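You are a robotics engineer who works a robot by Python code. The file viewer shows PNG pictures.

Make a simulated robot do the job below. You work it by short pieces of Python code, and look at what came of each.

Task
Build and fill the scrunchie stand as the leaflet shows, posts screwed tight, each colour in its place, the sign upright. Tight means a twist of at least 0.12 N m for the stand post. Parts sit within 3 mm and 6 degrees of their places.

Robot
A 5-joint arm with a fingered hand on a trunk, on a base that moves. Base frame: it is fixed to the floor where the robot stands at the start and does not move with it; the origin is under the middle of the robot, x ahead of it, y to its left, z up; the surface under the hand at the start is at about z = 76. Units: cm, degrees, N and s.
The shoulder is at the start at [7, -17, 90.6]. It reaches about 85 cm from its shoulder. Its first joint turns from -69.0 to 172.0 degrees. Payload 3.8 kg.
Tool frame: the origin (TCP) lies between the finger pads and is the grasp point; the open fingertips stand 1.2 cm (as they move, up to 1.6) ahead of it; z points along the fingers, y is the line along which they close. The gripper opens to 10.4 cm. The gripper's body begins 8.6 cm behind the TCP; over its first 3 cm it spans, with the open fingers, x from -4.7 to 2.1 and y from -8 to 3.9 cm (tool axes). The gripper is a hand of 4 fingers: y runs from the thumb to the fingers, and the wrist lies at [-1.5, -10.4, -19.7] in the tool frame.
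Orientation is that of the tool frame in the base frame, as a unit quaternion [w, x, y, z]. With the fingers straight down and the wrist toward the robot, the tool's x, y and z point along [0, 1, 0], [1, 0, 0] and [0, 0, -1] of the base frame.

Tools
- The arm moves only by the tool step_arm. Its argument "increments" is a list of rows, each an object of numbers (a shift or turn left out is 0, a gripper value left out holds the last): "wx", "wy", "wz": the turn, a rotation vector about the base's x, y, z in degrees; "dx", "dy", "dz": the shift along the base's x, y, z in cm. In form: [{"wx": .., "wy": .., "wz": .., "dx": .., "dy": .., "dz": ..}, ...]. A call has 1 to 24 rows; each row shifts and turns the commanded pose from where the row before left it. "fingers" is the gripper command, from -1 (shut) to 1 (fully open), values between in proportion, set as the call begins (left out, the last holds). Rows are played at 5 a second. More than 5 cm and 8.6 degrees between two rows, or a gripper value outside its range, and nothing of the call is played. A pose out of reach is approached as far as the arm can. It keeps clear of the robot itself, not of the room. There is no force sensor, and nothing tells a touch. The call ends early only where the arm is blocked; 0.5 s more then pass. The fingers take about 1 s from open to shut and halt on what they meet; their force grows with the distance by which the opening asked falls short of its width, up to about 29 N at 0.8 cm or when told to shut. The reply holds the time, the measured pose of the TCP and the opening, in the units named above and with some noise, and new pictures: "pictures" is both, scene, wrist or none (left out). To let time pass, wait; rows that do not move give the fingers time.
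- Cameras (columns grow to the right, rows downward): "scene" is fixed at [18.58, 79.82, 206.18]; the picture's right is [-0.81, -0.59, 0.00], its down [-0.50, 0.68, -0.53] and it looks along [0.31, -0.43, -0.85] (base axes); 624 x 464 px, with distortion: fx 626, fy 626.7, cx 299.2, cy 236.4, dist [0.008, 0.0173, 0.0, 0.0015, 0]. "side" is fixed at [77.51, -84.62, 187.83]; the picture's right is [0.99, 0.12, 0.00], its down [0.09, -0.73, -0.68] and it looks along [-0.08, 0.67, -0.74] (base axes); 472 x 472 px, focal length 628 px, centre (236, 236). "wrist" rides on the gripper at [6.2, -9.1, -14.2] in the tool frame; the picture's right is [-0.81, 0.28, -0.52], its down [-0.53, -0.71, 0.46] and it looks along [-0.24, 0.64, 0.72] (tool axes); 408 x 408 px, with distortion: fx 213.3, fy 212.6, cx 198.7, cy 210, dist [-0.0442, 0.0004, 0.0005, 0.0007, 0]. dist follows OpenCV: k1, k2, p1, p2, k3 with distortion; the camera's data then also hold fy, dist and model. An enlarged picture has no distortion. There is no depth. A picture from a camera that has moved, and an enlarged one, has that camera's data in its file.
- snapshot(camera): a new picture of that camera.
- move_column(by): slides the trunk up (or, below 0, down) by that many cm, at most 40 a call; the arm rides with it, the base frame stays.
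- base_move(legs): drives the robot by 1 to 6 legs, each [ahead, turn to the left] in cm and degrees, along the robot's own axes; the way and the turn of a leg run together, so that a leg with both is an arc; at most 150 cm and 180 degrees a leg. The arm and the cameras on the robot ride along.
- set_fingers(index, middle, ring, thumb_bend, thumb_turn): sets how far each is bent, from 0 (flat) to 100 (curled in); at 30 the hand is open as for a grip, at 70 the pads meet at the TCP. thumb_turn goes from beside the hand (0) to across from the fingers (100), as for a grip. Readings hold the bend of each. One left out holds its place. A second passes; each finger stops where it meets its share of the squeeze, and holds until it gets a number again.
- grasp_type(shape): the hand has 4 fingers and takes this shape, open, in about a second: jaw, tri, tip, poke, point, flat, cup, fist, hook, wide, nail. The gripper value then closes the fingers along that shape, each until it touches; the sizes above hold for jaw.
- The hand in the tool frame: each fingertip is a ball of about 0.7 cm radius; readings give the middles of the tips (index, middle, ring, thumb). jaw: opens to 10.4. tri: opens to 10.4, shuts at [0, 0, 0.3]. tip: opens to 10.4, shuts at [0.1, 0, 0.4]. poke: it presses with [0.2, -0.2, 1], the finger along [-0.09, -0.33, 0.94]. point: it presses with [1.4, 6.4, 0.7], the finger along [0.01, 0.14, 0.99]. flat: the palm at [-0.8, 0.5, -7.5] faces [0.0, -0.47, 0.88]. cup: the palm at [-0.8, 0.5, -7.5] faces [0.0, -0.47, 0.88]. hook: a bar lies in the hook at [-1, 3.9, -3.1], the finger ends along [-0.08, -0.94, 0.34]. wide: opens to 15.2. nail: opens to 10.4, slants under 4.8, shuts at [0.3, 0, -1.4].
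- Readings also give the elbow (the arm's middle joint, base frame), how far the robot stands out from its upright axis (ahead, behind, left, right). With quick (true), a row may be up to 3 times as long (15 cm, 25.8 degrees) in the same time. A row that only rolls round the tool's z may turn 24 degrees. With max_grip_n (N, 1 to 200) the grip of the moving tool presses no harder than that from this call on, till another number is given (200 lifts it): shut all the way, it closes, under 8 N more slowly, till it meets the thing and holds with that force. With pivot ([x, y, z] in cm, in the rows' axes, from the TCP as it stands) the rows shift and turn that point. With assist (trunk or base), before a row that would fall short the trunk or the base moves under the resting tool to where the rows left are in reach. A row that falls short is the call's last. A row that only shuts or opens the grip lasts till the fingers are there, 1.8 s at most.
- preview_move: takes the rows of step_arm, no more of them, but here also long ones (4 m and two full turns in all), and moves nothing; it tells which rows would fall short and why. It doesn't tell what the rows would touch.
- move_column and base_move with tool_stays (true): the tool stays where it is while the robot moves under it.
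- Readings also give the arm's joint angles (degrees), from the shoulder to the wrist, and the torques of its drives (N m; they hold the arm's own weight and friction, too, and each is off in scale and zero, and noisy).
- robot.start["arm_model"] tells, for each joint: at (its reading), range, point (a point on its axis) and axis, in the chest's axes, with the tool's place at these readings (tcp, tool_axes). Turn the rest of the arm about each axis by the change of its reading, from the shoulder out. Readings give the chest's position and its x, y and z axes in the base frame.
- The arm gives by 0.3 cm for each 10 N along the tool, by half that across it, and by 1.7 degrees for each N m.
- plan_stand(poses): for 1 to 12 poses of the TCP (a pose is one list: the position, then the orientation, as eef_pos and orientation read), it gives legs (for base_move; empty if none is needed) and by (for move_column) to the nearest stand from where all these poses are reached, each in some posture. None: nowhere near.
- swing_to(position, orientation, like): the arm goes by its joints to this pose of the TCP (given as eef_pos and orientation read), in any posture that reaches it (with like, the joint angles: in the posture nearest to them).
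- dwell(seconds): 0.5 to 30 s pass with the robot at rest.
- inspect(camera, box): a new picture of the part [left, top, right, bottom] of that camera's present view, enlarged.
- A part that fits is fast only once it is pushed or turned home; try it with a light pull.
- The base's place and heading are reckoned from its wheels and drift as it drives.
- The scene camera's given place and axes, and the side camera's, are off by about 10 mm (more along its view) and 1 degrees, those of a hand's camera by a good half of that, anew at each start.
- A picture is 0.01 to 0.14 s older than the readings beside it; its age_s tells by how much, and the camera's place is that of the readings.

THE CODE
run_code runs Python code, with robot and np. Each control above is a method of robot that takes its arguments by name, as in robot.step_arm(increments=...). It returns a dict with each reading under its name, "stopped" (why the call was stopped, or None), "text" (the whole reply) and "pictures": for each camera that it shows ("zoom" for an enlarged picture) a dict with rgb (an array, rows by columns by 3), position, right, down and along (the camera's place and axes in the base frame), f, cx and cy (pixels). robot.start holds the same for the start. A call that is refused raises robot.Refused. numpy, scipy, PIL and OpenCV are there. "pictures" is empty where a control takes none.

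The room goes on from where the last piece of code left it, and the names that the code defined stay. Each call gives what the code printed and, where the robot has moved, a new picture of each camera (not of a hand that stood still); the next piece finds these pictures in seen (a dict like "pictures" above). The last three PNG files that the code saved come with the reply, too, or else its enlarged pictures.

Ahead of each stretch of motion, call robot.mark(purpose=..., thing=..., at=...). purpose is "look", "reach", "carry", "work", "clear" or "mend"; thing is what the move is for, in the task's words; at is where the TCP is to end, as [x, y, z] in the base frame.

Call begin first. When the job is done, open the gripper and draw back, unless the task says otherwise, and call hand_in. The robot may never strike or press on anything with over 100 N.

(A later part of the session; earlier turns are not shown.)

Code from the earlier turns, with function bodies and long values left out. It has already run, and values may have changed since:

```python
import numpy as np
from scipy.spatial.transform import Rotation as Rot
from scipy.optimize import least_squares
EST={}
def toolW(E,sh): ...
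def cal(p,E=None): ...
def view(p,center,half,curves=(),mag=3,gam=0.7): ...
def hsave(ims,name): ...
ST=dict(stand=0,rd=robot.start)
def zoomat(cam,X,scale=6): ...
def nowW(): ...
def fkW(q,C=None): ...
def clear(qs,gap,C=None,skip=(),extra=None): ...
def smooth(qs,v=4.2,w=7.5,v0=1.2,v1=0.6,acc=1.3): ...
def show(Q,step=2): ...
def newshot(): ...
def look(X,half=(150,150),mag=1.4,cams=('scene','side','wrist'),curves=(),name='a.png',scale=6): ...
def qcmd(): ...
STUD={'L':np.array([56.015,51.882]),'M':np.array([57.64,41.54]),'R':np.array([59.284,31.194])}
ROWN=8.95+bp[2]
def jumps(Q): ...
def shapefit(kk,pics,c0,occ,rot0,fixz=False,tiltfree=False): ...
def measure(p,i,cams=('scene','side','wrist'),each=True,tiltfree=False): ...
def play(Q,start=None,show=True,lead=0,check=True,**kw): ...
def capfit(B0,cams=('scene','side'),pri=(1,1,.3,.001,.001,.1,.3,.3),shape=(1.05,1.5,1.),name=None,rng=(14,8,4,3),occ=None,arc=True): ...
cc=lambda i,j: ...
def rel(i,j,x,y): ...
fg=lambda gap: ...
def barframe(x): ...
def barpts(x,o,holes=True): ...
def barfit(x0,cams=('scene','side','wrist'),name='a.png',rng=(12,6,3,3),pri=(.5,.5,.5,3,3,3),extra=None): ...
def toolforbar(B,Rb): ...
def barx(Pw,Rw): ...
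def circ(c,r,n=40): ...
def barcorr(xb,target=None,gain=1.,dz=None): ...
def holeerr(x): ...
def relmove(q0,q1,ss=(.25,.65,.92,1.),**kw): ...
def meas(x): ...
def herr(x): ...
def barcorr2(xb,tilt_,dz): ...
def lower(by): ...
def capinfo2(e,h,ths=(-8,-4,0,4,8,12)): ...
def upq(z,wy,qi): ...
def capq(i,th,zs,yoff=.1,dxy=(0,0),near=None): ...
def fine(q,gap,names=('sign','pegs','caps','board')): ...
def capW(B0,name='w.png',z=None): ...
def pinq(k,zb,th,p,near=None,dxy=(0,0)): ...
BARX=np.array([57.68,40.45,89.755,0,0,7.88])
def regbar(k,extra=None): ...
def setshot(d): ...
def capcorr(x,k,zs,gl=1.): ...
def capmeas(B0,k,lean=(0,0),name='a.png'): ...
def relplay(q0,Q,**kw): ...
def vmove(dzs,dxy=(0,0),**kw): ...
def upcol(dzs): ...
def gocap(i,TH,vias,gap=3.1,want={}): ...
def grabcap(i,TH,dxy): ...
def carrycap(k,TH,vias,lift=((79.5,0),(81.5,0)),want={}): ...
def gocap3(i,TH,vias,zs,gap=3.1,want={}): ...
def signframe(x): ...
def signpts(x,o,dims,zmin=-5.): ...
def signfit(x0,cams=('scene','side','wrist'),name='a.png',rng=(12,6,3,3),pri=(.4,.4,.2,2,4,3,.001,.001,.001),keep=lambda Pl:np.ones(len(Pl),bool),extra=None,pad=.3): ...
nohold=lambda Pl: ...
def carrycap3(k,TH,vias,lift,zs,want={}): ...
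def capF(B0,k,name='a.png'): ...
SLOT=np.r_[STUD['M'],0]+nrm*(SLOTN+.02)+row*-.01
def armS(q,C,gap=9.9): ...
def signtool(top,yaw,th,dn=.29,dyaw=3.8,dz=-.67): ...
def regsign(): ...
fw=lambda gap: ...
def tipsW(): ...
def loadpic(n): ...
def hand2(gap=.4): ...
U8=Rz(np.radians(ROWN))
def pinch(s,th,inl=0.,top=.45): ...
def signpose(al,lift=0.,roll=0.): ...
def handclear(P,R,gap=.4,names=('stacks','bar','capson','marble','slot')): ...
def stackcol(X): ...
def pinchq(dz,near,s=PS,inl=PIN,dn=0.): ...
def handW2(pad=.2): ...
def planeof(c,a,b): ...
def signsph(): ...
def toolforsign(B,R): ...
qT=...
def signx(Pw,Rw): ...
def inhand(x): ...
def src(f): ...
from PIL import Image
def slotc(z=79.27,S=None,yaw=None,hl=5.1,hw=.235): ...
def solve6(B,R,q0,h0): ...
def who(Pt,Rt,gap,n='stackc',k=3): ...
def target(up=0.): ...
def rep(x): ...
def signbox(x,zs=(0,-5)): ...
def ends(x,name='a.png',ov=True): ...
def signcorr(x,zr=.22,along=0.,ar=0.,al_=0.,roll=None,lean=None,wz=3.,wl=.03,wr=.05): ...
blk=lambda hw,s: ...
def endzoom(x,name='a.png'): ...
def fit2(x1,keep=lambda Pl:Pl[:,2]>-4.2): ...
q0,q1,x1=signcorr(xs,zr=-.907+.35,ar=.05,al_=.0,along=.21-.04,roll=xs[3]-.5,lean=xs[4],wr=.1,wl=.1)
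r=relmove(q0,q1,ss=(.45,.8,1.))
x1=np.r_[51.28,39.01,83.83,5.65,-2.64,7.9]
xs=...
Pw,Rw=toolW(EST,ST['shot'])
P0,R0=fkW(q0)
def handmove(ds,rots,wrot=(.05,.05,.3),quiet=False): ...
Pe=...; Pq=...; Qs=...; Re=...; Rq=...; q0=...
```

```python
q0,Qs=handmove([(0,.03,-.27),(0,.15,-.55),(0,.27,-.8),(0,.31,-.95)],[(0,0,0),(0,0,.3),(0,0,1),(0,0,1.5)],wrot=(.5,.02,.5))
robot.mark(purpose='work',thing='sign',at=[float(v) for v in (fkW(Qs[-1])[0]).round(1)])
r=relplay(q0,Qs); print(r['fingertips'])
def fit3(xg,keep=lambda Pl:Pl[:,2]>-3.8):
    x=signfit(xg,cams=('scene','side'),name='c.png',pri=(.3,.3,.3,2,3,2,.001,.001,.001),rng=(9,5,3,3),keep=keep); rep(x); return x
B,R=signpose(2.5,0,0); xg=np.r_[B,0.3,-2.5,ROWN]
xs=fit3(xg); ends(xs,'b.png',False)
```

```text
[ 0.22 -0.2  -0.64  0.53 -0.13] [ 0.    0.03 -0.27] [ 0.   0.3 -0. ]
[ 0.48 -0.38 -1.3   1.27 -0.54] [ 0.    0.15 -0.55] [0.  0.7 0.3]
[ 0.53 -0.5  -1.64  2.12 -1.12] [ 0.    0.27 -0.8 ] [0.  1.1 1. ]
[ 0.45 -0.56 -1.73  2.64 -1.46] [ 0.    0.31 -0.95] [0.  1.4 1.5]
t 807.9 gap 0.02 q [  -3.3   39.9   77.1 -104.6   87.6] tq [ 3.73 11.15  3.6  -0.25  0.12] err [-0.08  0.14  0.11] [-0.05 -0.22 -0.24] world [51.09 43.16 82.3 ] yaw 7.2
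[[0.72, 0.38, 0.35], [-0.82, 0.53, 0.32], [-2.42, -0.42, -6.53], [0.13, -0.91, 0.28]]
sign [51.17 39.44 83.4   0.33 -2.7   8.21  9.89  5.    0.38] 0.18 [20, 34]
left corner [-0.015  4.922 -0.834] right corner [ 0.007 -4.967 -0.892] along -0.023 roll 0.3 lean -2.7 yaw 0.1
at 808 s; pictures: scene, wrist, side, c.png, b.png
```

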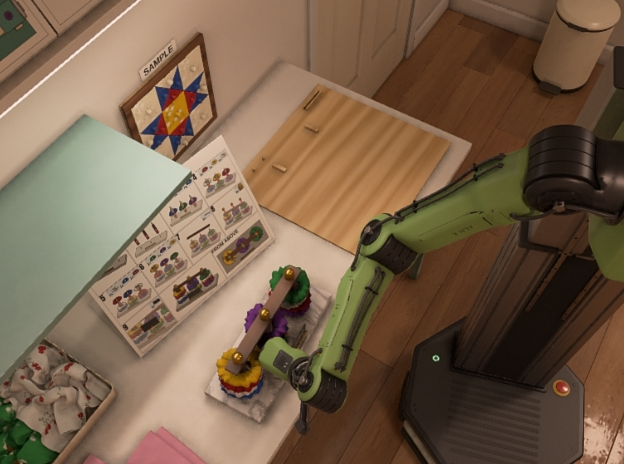

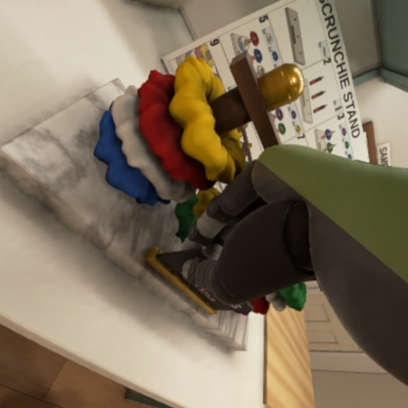

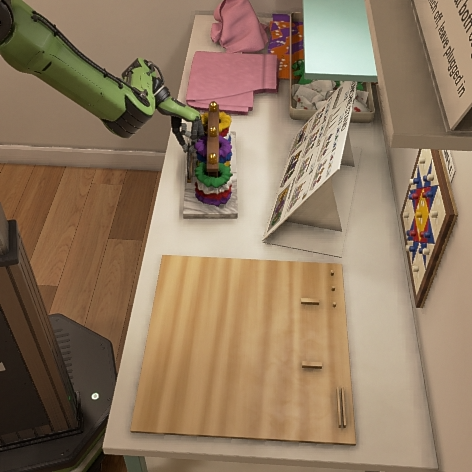

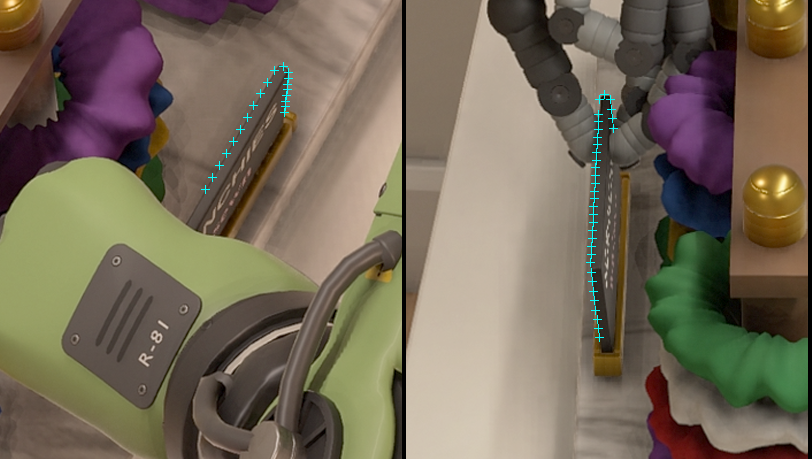

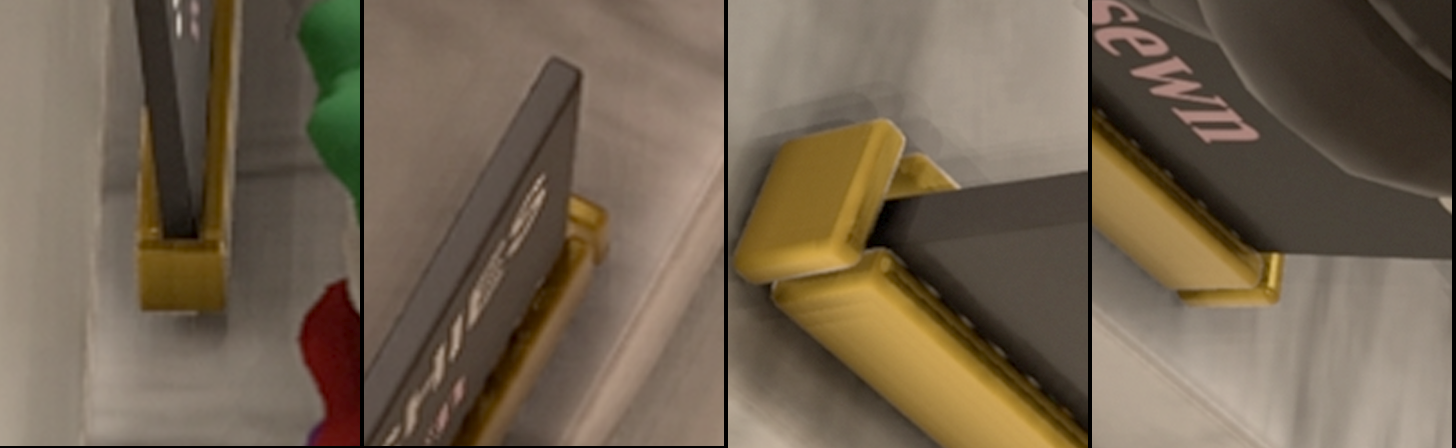

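```python
q0,Qs=handmove([(-.12,.02,.08),(-.22,.04,.15)],[(0,0,.8),(0,0,1.6)],wrot=(.5,.02,.5))
robot.mark(purpose='clear',thing='sign',at=[float(v) for v in (fkW(Qs[-1])[0]).round(1)])
r=relplay(q0,Qs,fingers=fg(1.15)); print(r['fingertips'],r['finger_gap'])
xs=fit3(xs); B,R=signframe(xs); print(((tipsW()-B)@R)[[0,1,3]].round(2))
look(np.r_[SLOT[:2],83]+U8@[.5,3.5,0],half=(90,110),mag=2.4,name='a.png')
```

```text
[-0.42  0.07  0.81  0.06 -0.37] [-0.12  0.02  0.08] [0.  0.2 0.8]
[-0.83  0.14  1.57  0.16 -0.74] [-0.22  0.04  0.15] [0.  0.3 1.6]
t 808.8 gap 1.11 q [  -4.3   40.    78.8 -104.2   87. ] tq [ 4.66 11.11  3.47 -0.45  0.13] err [-0.12  0.03 -0.01] [ 0.29 -0.22 -0.22] world [50.82 43.05 82.33] yaw 8.8
[[0.87, 0.9, 0.39], [-0.92, 1.03, 0.33], [-2.42, -0.42, -6.53], [0.1, -1.37, 0.11]] 1.11
sign [51.13 39.45 83.35 -0.01 -3.52  8.06  9.89  5.    0.38] 0.03 [20, 36]
left corner [ 0.033  4.91  -0.916] right corner [ 0.027 -4.98  -0.915] along -0.035 roll -0.0 lean -3.5 yaw -0.0
[[ 1.05  4.24 -1.72]
 [ 1.17  2.65 -0.89]
 [-1.23  3.63 -1.22]]
at 809 s; pictures: scene, wrist, side, c.png, a.png
```

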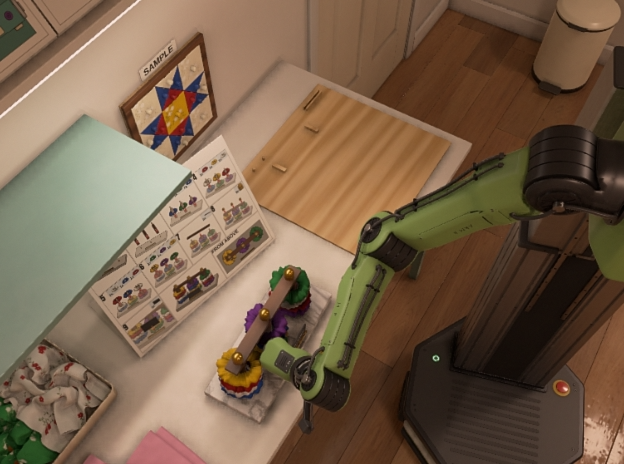

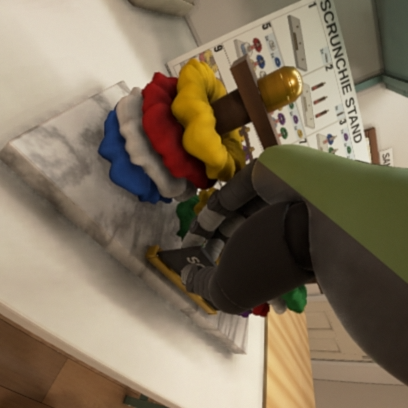

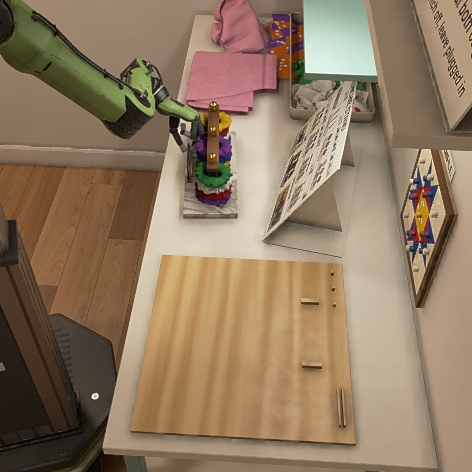

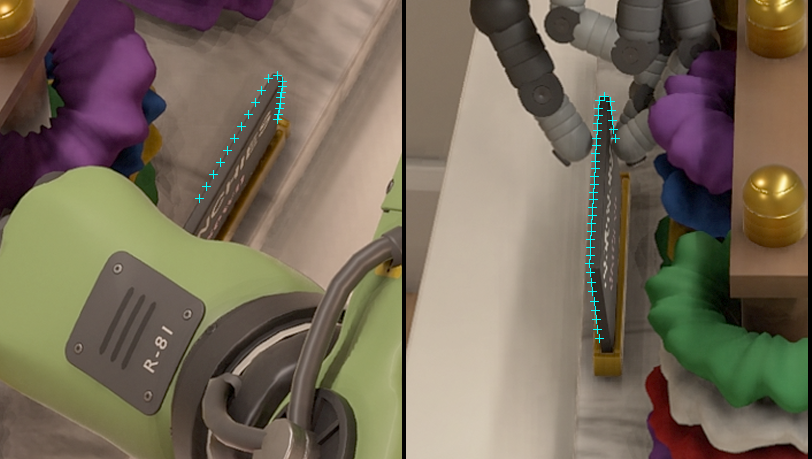

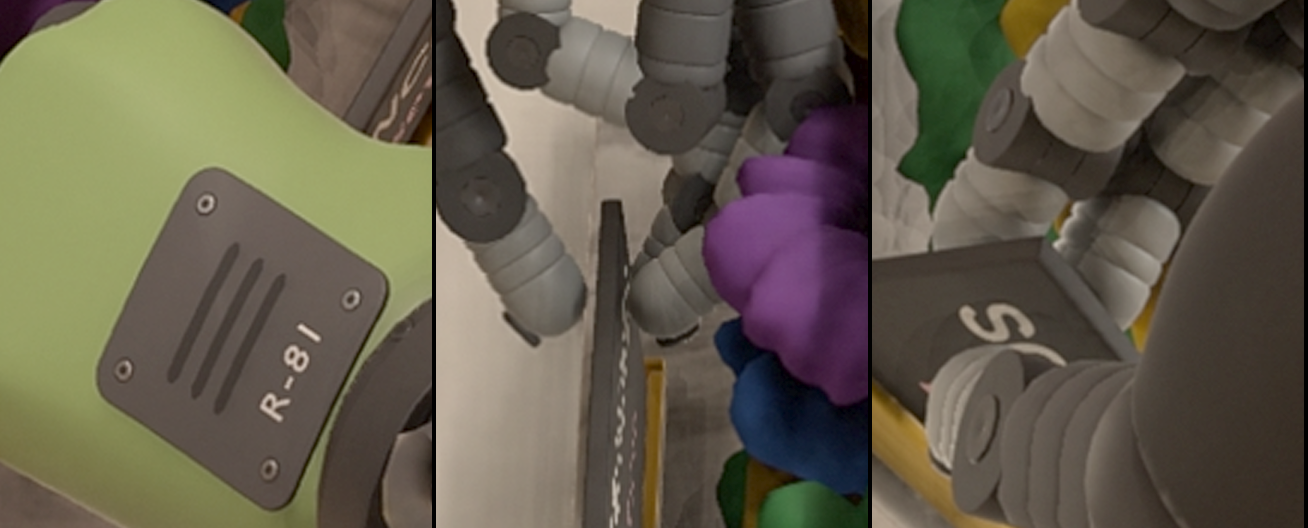

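```python
ds=[(.04,0,.5),(.1,0,1.4),(.1,0,2.5),(-.2,0,3.6),(-1.3,0,4.8),(-2.6,0,5.5)]
q0,Qs=handmove(ds,[(0,0,0)]*6,wrot=(.3,.05,.15))
Pw,Rw=toolW(EST,ST['shot']); P0,R0=fkW(q0); B,R=signframe(xs); D=hand2(1.1)
for q in Qs:
    Pq,Rq=fkW(q); Pe=Pw+Pq-P0; Re=Rq@R0.T@Rw; X=(Pe+D[:,:3]@Re.T-B)@R
    dsn=np.linalg.norm(np.maximum(np.abs(X-[0,0,-2.5])-[.19,4.95,2.5],0),axis=1)-D[:,3]
    print(handclear(Pe,Re,1.1,('stackc','bar','capson')),'sign',dsn.min().round(2))
print(jumps(np.array(Qs)))
```

```text
[-0.28  0.38  1.02 -0.9   0.15] [0.04 0.   0.5 ] [-0.  -0.5  0. ]
[-0.76  1.06  2.81 -2.51  0.39] [0.1 0.  1.4] [-0.  -1.3  0. ]
[-1.28  1.86  5.   -4.53  0.67] [0.1 0.  2.5] [-0.  -2.2  0. ]
[-1.73  2.46  7.49 -6.85  0.92] [-0.2  0.   3.6] [-0.  -2.9  0. ]
[ -1.98   2.56  11.01 -10.22   1.09] [-1.3  0.   4.8] [-0.  -3.1  0.1]
[ -1.9    2.09  13.72 -12.88   1.08] [-2.6  0.   5.5] [-0.  -2.6  0. ]
{'stackc': 0.03, 'bar': 1.21, 'capson': 2.9} sign 0.12
{'stackc': 0.06, 'bar': 0.93, 'capson': 2.93} sign 0.0
{'stackc': 0.21, 'bar': 0.66, 'capson': 3.04} sign 0.58
{'stackc': 0.86, 'bar': 0.91, 'capson': 3.34} sign 1.63
{'stackc': 2.28, 'bar': 2.05, 'capson': 4.07} sign 2.54
{'stackc': 3.64, 'bar': 3.44, 'capson': 5.06} sign 3.35
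(array([0.5, 0.8, 3.5, 3.4, 0.3]), np.float64(-1.4))
at 809 s; pictures: none, as the robot has not moved
```

```python
for z in(.5,1,1.5,2,3,4,5.5):
    Pe=Pw+[0,0,z]; X=(Pe+D[:,:3]@Rw.T-B)@R; dsn=np.linalg.norm(np.maximum(np.abs(X-[0,0,-2.5])-[.19,4.95,2.5],0),axis=1)-D[:,3]
    print(z,handclear(Pe,Rw,1.1,('stackc','bar','capson')),'sign',dsn.min().round(2),dsn.argmin())
assert min(handclear(Pw+[0,0,z],Rw,1.1,('bar',))['bar'] for z in np.arange(0,6,.5))>.4
robot.mark(purpose='clear',thing='sign',at=[float(v) for v in (Pw+[0,0,5.5]).round(1)])
r=lower(5.5)
xs=fit3(xs)
look(np.r_[SLOT[:2],82]+U8@[.5,0,0],half=(130,170),mag=1.8,name='a.png')
```

```text
0.5 {'stackc': 0.04, 'bar': 1.22, 'capson': 2.88} sign 0.16 63
1 {'stackc': 0.06, 'bar': 1.08, 'capson': 2.88} sign 0.13 63
1.5 {'stackc': 0.1, 'bar': 0.92, 'capson': 2.88} sign 0.12 63
2 {'stackc': 0.15, 'bar': 0.81, 'capson': 2.9} sign 0.33 63
3 {'stackc': 0.35, 'bar': 0.61, 'capson': 2.95} sign 1.11 63
4 {'stackc': 0.81, 'bar': 0.55, 'capson': 3.05} sign 2.01 0
5.5 {'stackc': 1.61, 'bar': 0.84, 'capson': 3.08} sign 3.39 0
t 810.0 None gap 1.25 tq [ 4.31 12.11  3.88 -0.48  0.1 ] err [-0.11  0.02 -0.04] chest 139.65 [[0.7, 1.32, 0.45], [-0.82, 1.35, 0.34], [-2.54, -0.79, -5.58], [0.14, -1.26, 0.28]]
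sign [51.44 39.49 83.32  0.1   0.09  8.11  9.89  5.    0.38] 0.12 [14, 39]
left corner [ 0.023  4.913 -0.943] right corner [ 0.025 -4.977 -0.961] along -0.032 roll 0.1 lean 0.1 yaw 0.0
at 810 s; pictures: scene, wrist, side, c.png, a.png
```

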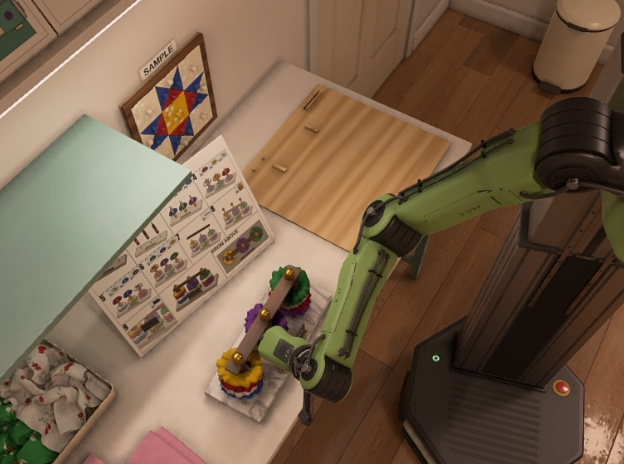

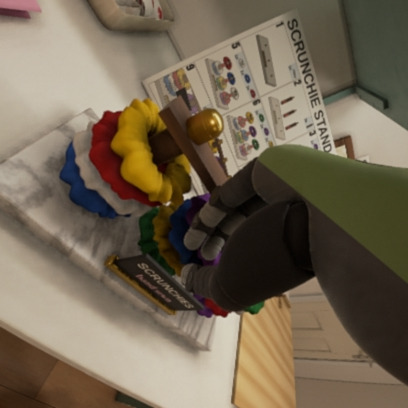

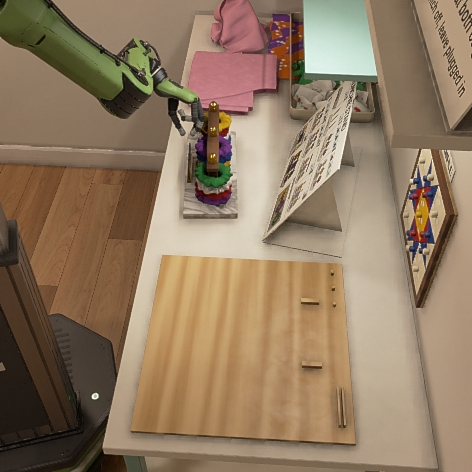

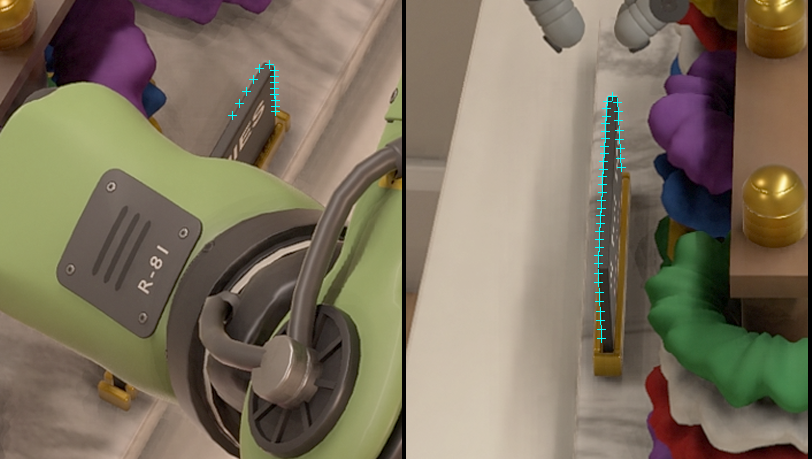

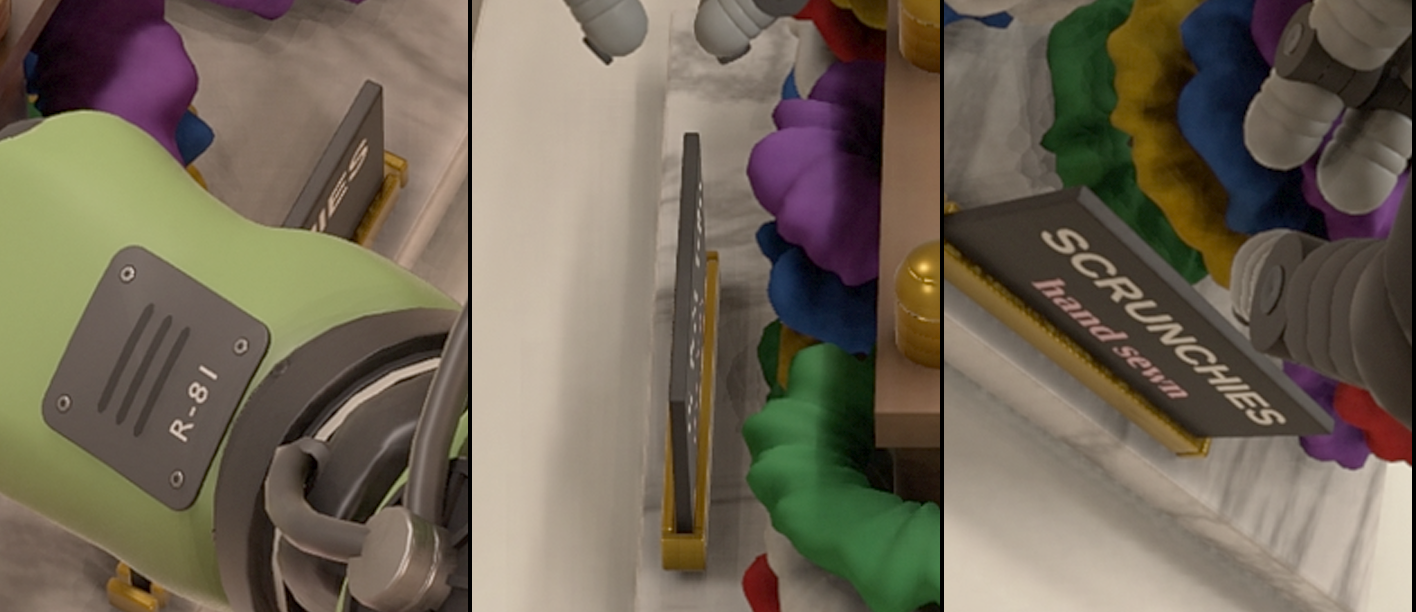

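```python
q0=qcmd(); qB=q0+(qT-q0)*.9; Qf=smooth([q0,qB],v=3.2,w=6.); show(Qf,1); print(jumps(Qf))
cl=[handclear(*fkW(q),1.25,('stackc','bar','capson')) for q in Qf]; print(cl); assert min(min(c.values()) for c in cl)>.8
robot.mark(purpose='clear',thing='sign',at=[float(v) for v in fkW(qB)[0].round(1)])
r=play(Qf,start=ST['cmd']); newshot()
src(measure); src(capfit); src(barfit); print(BARX,STUD)
```

```text
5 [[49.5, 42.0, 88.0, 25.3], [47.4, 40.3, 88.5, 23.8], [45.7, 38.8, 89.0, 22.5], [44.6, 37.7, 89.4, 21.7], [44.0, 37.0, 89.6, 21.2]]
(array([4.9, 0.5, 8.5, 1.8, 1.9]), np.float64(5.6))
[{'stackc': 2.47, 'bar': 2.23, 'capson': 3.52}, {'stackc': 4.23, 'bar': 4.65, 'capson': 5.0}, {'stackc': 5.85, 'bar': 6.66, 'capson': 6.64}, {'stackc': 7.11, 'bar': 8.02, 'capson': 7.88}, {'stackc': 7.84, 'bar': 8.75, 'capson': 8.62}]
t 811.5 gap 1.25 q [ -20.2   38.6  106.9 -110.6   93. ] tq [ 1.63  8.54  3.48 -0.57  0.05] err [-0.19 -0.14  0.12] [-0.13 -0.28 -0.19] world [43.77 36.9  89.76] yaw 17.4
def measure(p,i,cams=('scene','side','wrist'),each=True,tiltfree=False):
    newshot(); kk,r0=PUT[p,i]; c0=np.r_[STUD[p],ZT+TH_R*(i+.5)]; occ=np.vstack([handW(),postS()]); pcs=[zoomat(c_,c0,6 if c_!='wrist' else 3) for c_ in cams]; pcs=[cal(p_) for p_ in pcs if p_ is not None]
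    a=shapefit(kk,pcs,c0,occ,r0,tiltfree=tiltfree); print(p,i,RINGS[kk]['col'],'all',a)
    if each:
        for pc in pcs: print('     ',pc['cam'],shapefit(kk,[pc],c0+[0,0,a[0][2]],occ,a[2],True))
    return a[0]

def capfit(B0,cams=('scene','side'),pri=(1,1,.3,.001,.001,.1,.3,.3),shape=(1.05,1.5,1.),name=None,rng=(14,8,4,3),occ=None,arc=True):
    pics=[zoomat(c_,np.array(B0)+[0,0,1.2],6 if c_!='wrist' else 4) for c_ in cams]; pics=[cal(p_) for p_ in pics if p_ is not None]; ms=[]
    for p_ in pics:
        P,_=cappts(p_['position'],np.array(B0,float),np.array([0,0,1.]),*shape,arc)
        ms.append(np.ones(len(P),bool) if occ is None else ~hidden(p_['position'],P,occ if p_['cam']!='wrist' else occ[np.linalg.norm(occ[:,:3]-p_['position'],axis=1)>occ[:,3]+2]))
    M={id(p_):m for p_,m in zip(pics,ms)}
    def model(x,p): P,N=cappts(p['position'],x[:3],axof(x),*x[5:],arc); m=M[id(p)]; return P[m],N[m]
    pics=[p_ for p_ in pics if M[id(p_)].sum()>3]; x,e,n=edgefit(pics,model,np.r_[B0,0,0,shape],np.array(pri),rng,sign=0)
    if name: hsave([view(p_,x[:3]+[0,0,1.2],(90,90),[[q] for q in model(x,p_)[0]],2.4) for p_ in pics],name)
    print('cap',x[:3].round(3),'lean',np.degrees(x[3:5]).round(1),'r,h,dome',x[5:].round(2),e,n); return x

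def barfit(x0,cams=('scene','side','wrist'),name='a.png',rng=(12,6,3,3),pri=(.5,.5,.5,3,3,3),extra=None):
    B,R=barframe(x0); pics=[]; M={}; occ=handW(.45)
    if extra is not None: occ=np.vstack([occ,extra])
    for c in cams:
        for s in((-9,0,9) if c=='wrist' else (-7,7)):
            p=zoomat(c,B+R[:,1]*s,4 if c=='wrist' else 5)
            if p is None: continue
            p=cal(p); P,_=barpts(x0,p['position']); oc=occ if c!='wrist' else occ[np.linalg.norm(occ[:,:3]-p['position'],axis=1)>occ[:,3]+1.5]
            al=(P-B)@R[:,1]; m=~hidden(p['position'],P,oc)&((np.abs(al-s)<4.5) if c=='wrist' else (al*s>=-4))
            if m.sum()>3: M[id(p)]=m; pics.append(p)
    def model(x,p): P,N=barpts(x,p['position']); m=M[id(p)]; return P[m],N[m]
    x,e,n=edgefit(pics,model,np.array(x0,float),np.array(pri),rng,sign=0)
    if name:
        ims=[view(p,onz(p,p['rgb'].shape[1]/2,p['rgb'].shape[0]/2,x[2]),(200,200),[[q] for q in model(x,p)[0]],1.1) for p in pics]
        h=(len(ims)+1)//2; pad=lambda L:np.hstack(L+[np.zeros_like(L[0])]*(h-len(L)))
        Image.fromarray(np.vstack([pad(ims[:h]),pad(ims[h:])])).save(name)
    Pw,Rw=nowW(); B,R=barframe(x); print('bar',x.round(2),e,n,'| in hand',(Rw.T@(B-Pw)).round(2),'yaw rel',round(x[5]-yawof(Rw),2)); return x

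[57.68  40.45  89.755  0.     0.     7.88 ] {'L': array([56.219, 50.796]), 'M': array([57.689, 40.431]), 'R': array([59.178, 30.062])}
at 811 s; pictures: scene, wrist, side
```

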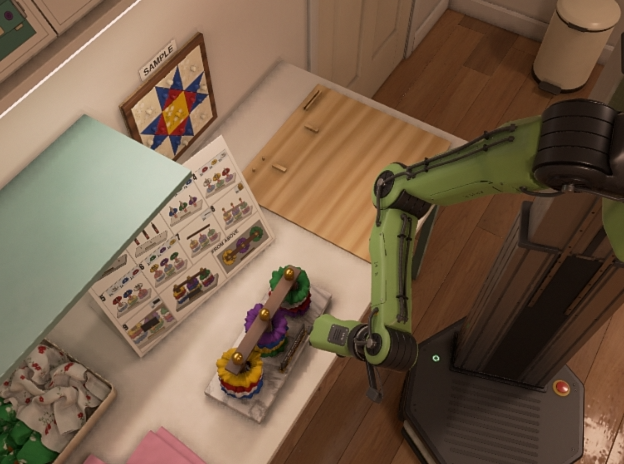

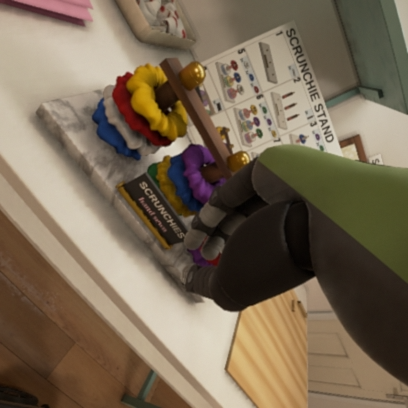

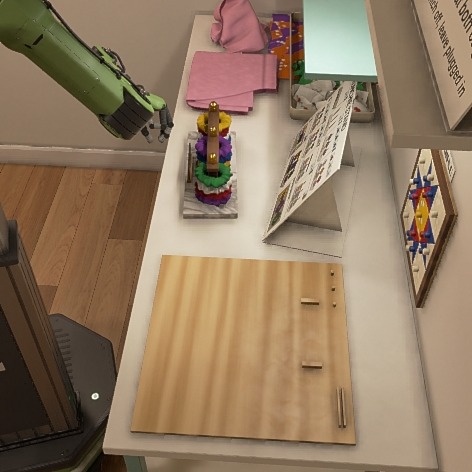

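```python
xs=fit3(xs)
bx=barfit(BARX,cams=('scene','side'),name=None,rng=(6,3,3))
for k in 'LMR':
    x=capfit(np.r_[STUD[k],BARX[2]]); print('   off',(x[:2]-STUD[k]).round(2))
for p in 'LMR':
    for i in(3,2):
        try: measure(p,i,cams=('scene','side'),each=False)
        except Exception as ex: print(p,i,ex)
ims=[cal(zoomat(c,np.r_[STUD['M'],84.],s)) for c,s in(('scene',2.6),('side',3.2))]
hsave([view(p,np.r_[STUD['M'],84.],(230,225),[],1.7) for p in ims],'a.png')
p=cal(zoomat('wrist',np.r_[STUD['M']+[-2,4],84.],1.8)); Image.fromarray(p['rgb']).resize((816,816),Image.BICUBIC).save('b.png')
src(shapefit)
```

```text
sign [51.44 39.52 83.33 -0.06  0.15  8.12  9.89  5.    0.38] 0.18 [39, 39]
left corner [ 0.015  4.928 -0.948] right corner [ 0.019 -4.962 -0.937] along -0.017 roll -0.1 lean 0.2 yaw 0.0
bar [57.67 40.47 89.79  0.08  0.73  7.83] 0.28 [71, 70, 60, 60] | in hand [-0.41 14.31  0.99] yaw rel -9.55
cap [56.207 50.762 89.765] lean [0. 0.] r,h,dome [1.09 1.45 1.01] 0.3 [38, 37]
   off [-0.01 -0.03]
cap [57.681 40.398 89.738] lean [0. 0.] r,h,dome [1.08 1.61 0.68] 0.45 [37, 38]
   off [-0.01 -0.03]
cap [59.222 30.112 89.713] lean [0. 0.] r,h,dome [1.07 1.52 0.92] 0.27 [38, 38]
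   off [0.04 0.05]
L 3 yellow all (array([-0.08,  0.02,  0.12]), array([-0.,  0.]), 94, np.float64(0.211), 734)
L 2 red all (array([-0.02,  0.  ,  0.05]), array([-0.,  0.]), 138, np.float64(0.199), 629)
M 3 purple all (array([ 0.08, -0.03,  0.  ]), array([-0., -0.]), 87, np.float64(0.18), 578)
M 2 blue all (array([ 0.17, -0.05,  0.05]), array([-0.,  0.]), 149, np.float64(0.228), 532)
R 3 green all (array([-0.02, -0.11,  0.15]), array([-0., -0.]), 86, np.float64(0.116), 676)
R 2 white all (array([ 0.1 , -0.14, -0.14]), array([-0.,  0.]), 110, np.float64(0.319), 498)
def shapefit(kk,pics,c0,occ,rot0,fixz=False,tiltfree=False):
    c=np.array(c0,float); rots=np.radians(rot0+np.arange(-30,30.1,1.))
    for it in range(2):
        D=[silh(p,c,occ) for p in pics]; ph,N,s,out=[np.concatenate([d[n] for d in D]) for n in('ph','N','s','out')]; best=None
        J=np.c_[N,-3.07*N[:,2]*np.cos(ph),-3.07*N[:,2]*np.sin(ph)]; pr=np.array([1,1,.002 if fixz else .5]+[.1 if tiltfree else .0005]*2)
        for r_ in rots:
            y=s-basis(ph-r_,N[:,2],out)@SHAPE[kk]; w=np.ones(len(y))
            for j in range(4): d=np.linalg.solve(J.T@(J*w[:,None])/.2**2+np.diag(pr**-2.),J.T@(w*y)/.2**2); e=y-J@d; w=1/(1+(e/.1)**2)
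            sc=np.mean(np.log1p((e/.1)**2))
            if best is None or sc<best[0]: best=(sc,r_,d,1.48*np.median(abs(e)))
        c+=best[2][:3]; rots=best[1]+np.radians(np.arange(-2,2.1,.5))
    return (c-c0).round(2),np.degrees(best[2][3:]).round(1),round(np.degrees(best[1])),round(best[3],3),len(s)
at 811 s; pictures: c.png, a.png, b.png
```

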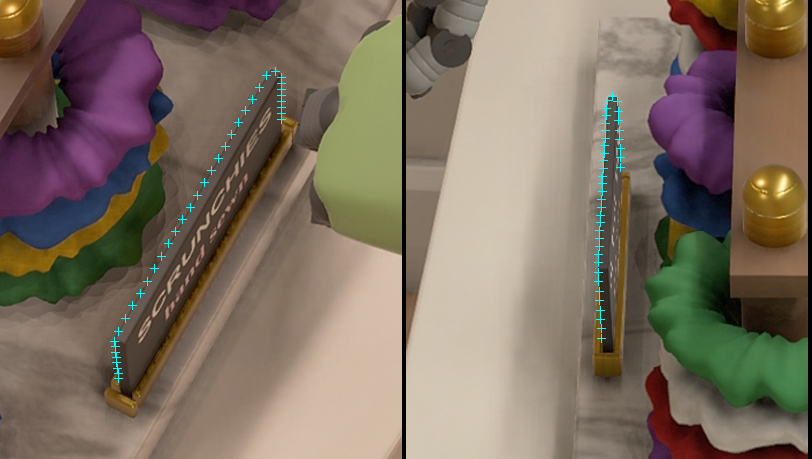

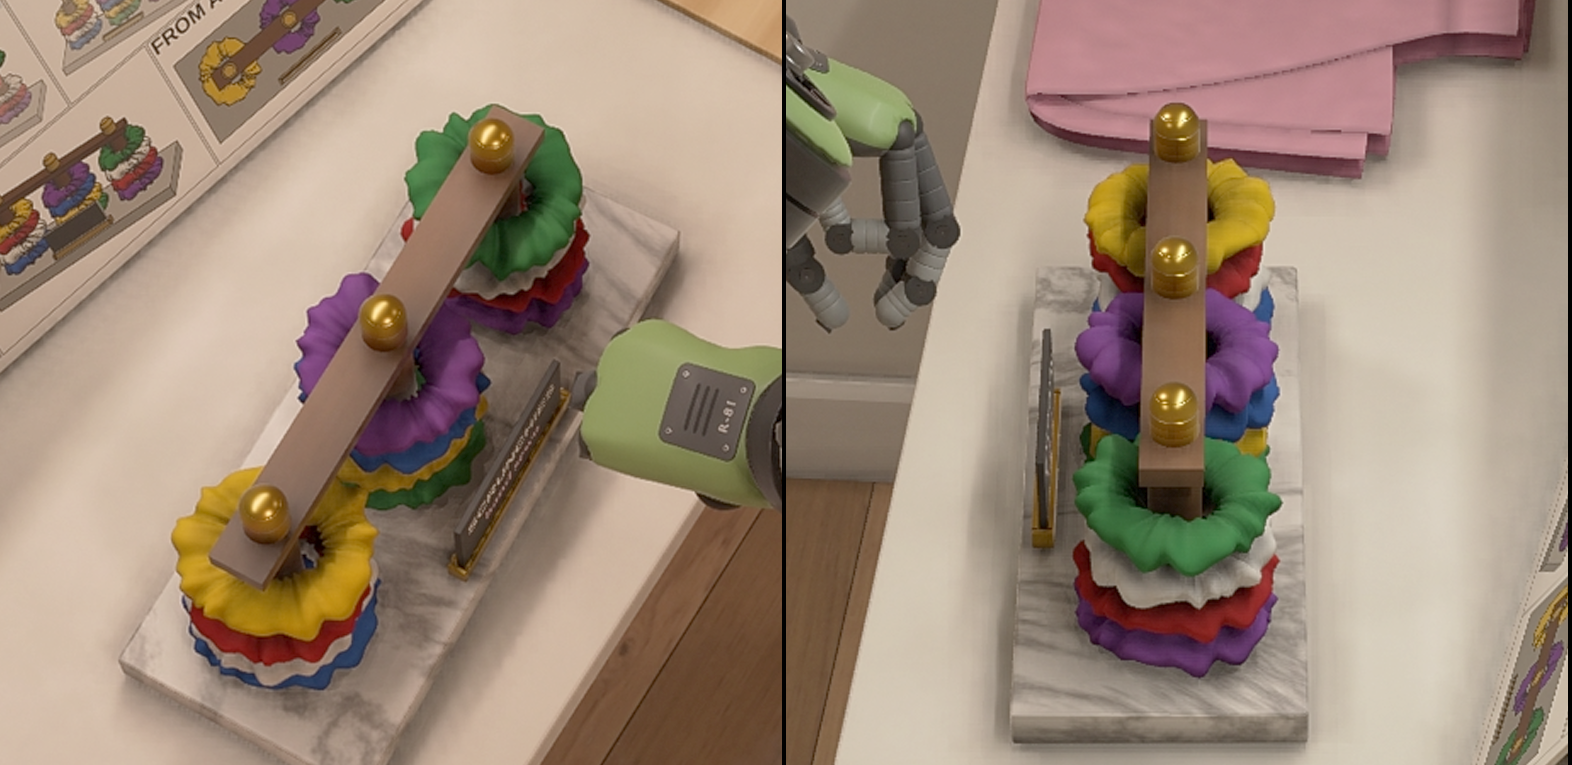

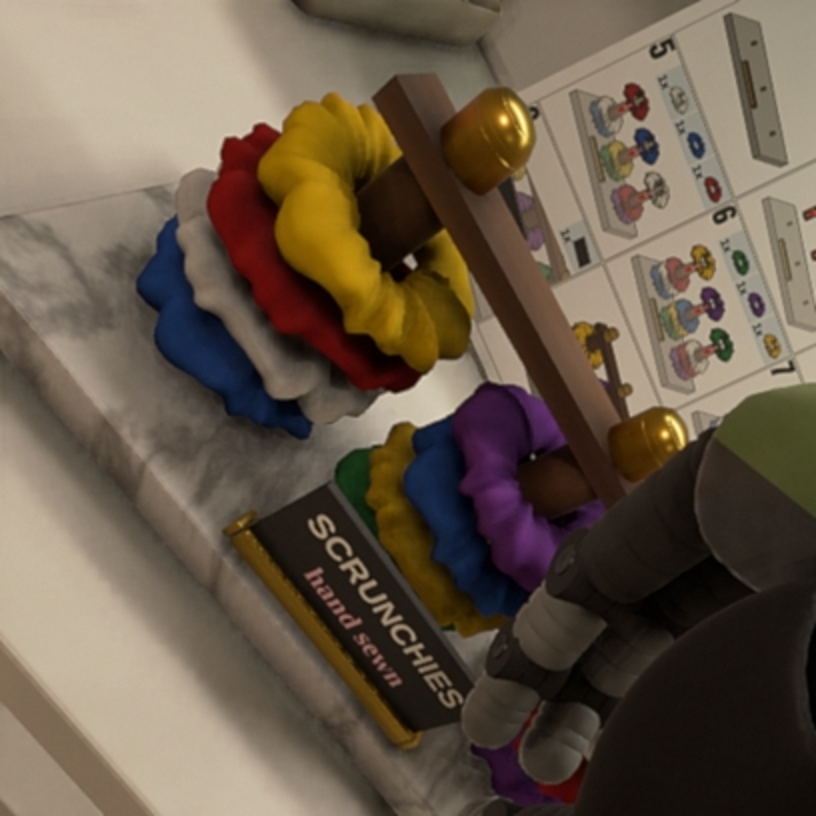

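```python
q0=qcmd(); qE=q0+np.array([-9,0,15,4,2.]); Qf=smooth([q0,qE],v=2.6,w=5.); show(Qf,1); print(jumps(Qf))
cl=clear(Qf,10.4); print(cl); assert all(v_[0]>2 for v_ in cl.values())
robot.mark(purpose='clear',thing='scrunchie stand',at=[float(v) for v in fkW(qE)[0].round(1)])
r=play(Qf,start=ST['cmd'],fingers=1.); newshot(); print(r['finger_gap'])
xs=fit3(xs)
ims=[cal(zoomat(c,np.r_[STUD['M'],84.],s)) for c,s in(('scene',2.6),('side',3.2))]
hsave([view(p,np.r_[STUD['M'],84.],(230,225),[],1.5) for p in ims],'a.png')
a=robot.snapshot(camera='scene')['pictures']['scene']['rgb']; b=robot.snapshot(camera='side')['pictures']['side']['rgb']
S_=robot.start['pictures']; im=np.zeros((944,1096,3),np.uint8); im[:464,:624]=S_['scene']['rgb']; im[472:936,:624]=a; im[472:,624:]=b
if 'side' in S_: im[:472,624:]=S_['side']['rgb']
Image.fromarray(im).save('b.png')
```

```text
4 [[42.8, 36.5, 90.0, 19.3], [41.2, 35.8, 90.5, 16.7], [40.0, 35.2, 91.0, 14.9], [39.3, 34.8, 91.3, 13.9]]
(array([3.1, 0. , 5.2, 1.4, 0.7]), np.float64(6.7))
{'stacks': (5.3, 0, 0), 'stackc': (5.6, 0, 0)}
t 812.7 gap 9.67 q [ -28.8   38.5  121.8 -106.8   94.8] tq [ 0.61  6.75  4.13 -0.45  0.02] err [-0.15  0.03  0.09] [ 0.01 -0.22 -0.32] world [39.11 34.81 91.36] yaw 26.3
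9.67
sign [51.43 39.52 83.33 -0.    0.22  8.14  9.89  5.    0.38] 0.21 [39, 39]
left corner [ 0.006  4.931 -0.944] right corner [ 0.014 -4.959 -0.943] along -0.014 roll -0.0 lean 0.2 yaw 0.0
at 814 s; pictures: scene, wrist, side, c.png, a.png, b.png
```

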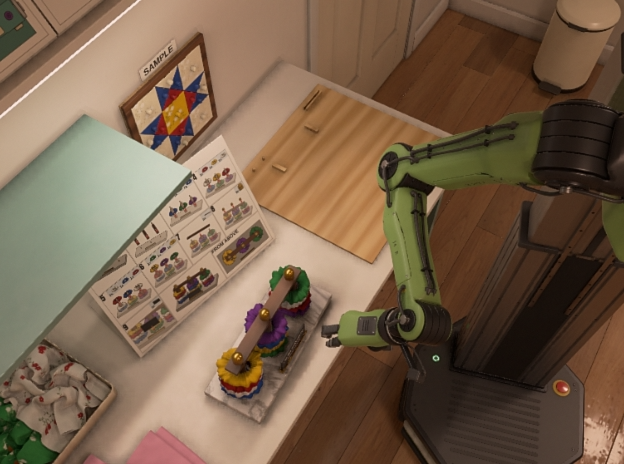

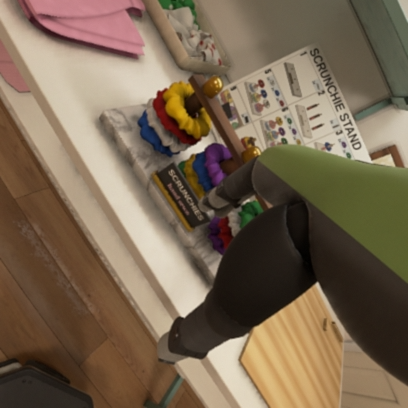

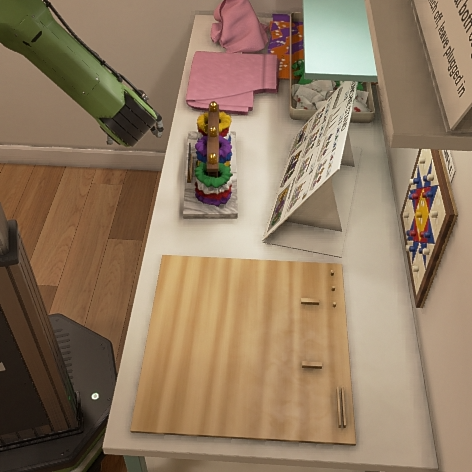

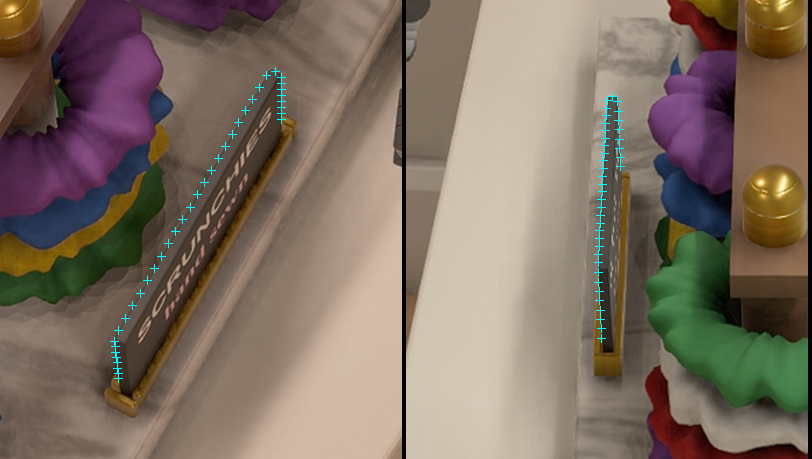

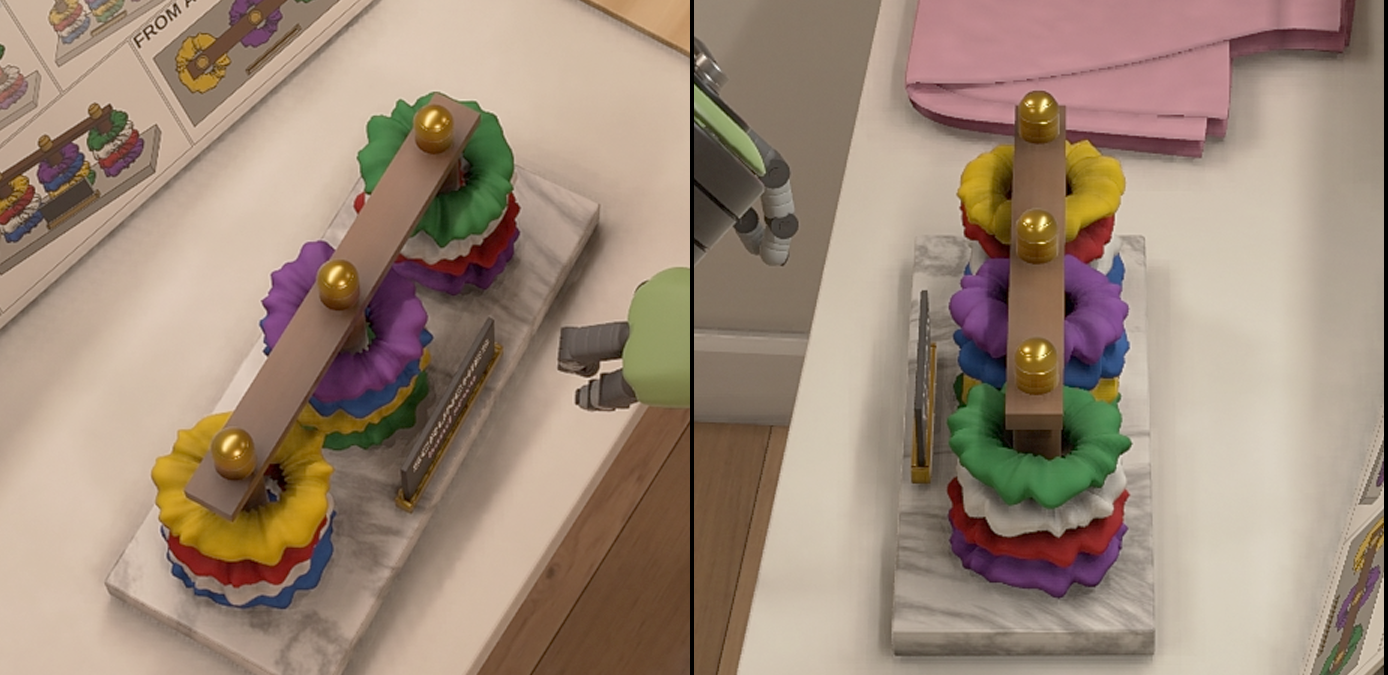

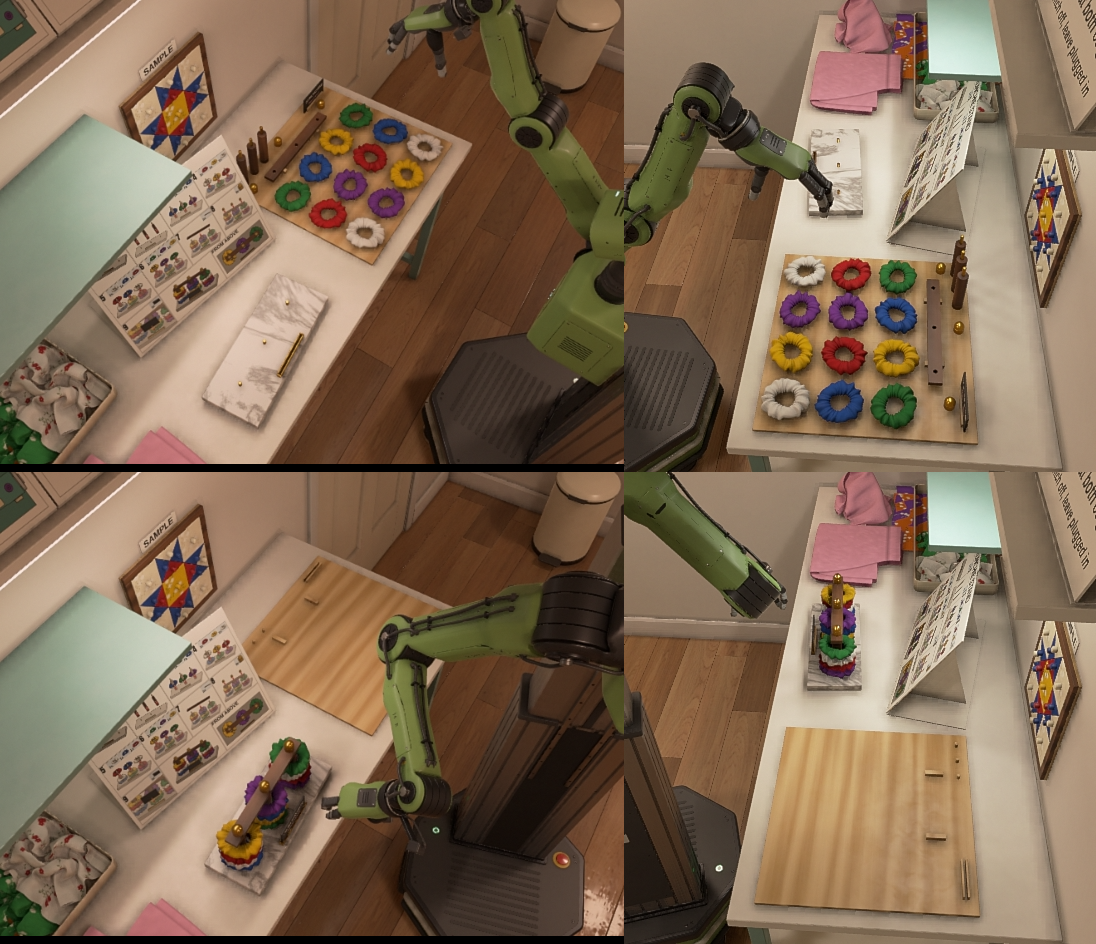

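```python
for p in 'LMR':
    for i in range(4):
        try: measure(p,i,cams=('scene','side'),each=False)
        except Exception as ex: print(p,i,ex)
print(handclear(*nowW(),10.4,('stacks','bar','capson','marble','slot')))
```

```text
L 0 blue all (array([-0.1,  0.1, -0.1]), array([-0.,  0.]), 60, np.float64(0.282), 567)
L 1 white all (array([ 0.01, -0.09,  0.1 ]), array([ 0., -0.]), 81, np.float64(0.307), 645)
L 2 red all (array([-0.01,  0.  ,  0.05]), array([-0., -0.]), 137, np.float64(0.193), 631)
L 3 yellow all (array([-0.08,  0.01,  0.14]), array([-0.,  0.]), 94, np.float64(0.203), 736)
M 0 green all (array([-0.01,  0.11,  0.06]), array([-0.,  0.]), 90, np.float64(0.329), 520)
M 1 yellow all (array([-0.09,  0.14,  0.24]), array([0., 0.]), 84, np.float64(0.309), 552)
M 2 blue all (array([ 0.17, -0.05,  0.05]), array([-0.,  0.]), 150, np.float64(0.236), 529)
M 3 purple all (array([ 0.09, -0.01, -0.01]), array([-0., -0.]), 87, np.float64(0.174), 577)
R 0 purple all (array([-0.04, -0.13,  0.58]), array([0., 0.]), 106, np.float64(0.273), 632)
R 1 red all (array([ 0.02,  0.17, -0.07]), array([ 0., -0.]), 136, np.float64(0.321), 618)
R 2 white all (array([ 0.1 , -0.07, -0.21]), array([-0.,  0.]), 111, np.float64(0.315), 510)
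R 3 green all (array([-0.  , -0.11,  0.15]), array([-0., -0.]), 86, np.float64(0.12), 689)
{'stacks': 9.41, 'bar': 10.96, 'capson': 11.11, 'marble': 13.07, 'slot': 12.63}
at 824 s; pictures: 2224_zoom.png, 2225_zoom.png, 2226_zoom.png
```

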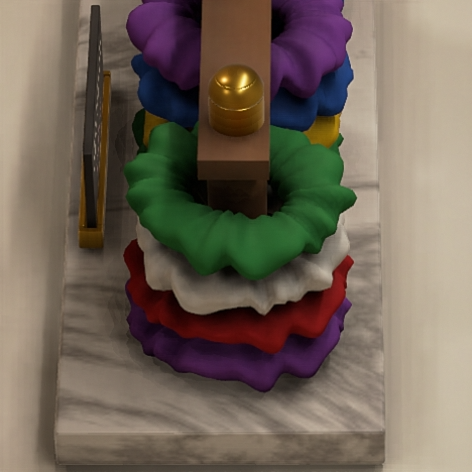

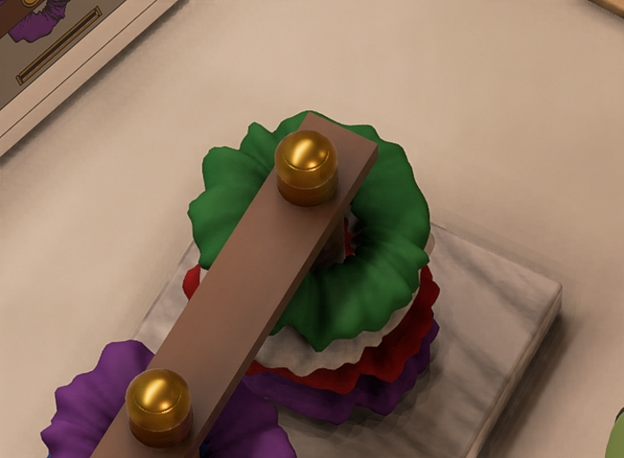

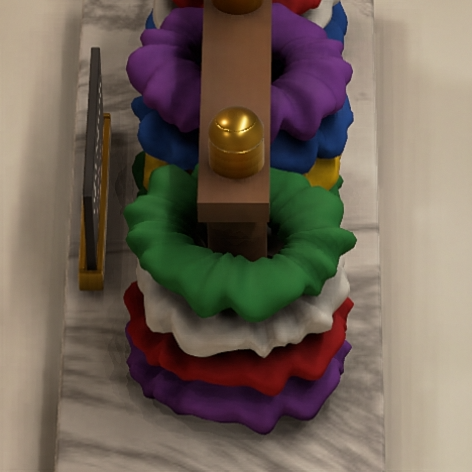

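Request:
hand_in()

```text
Handed in.
```

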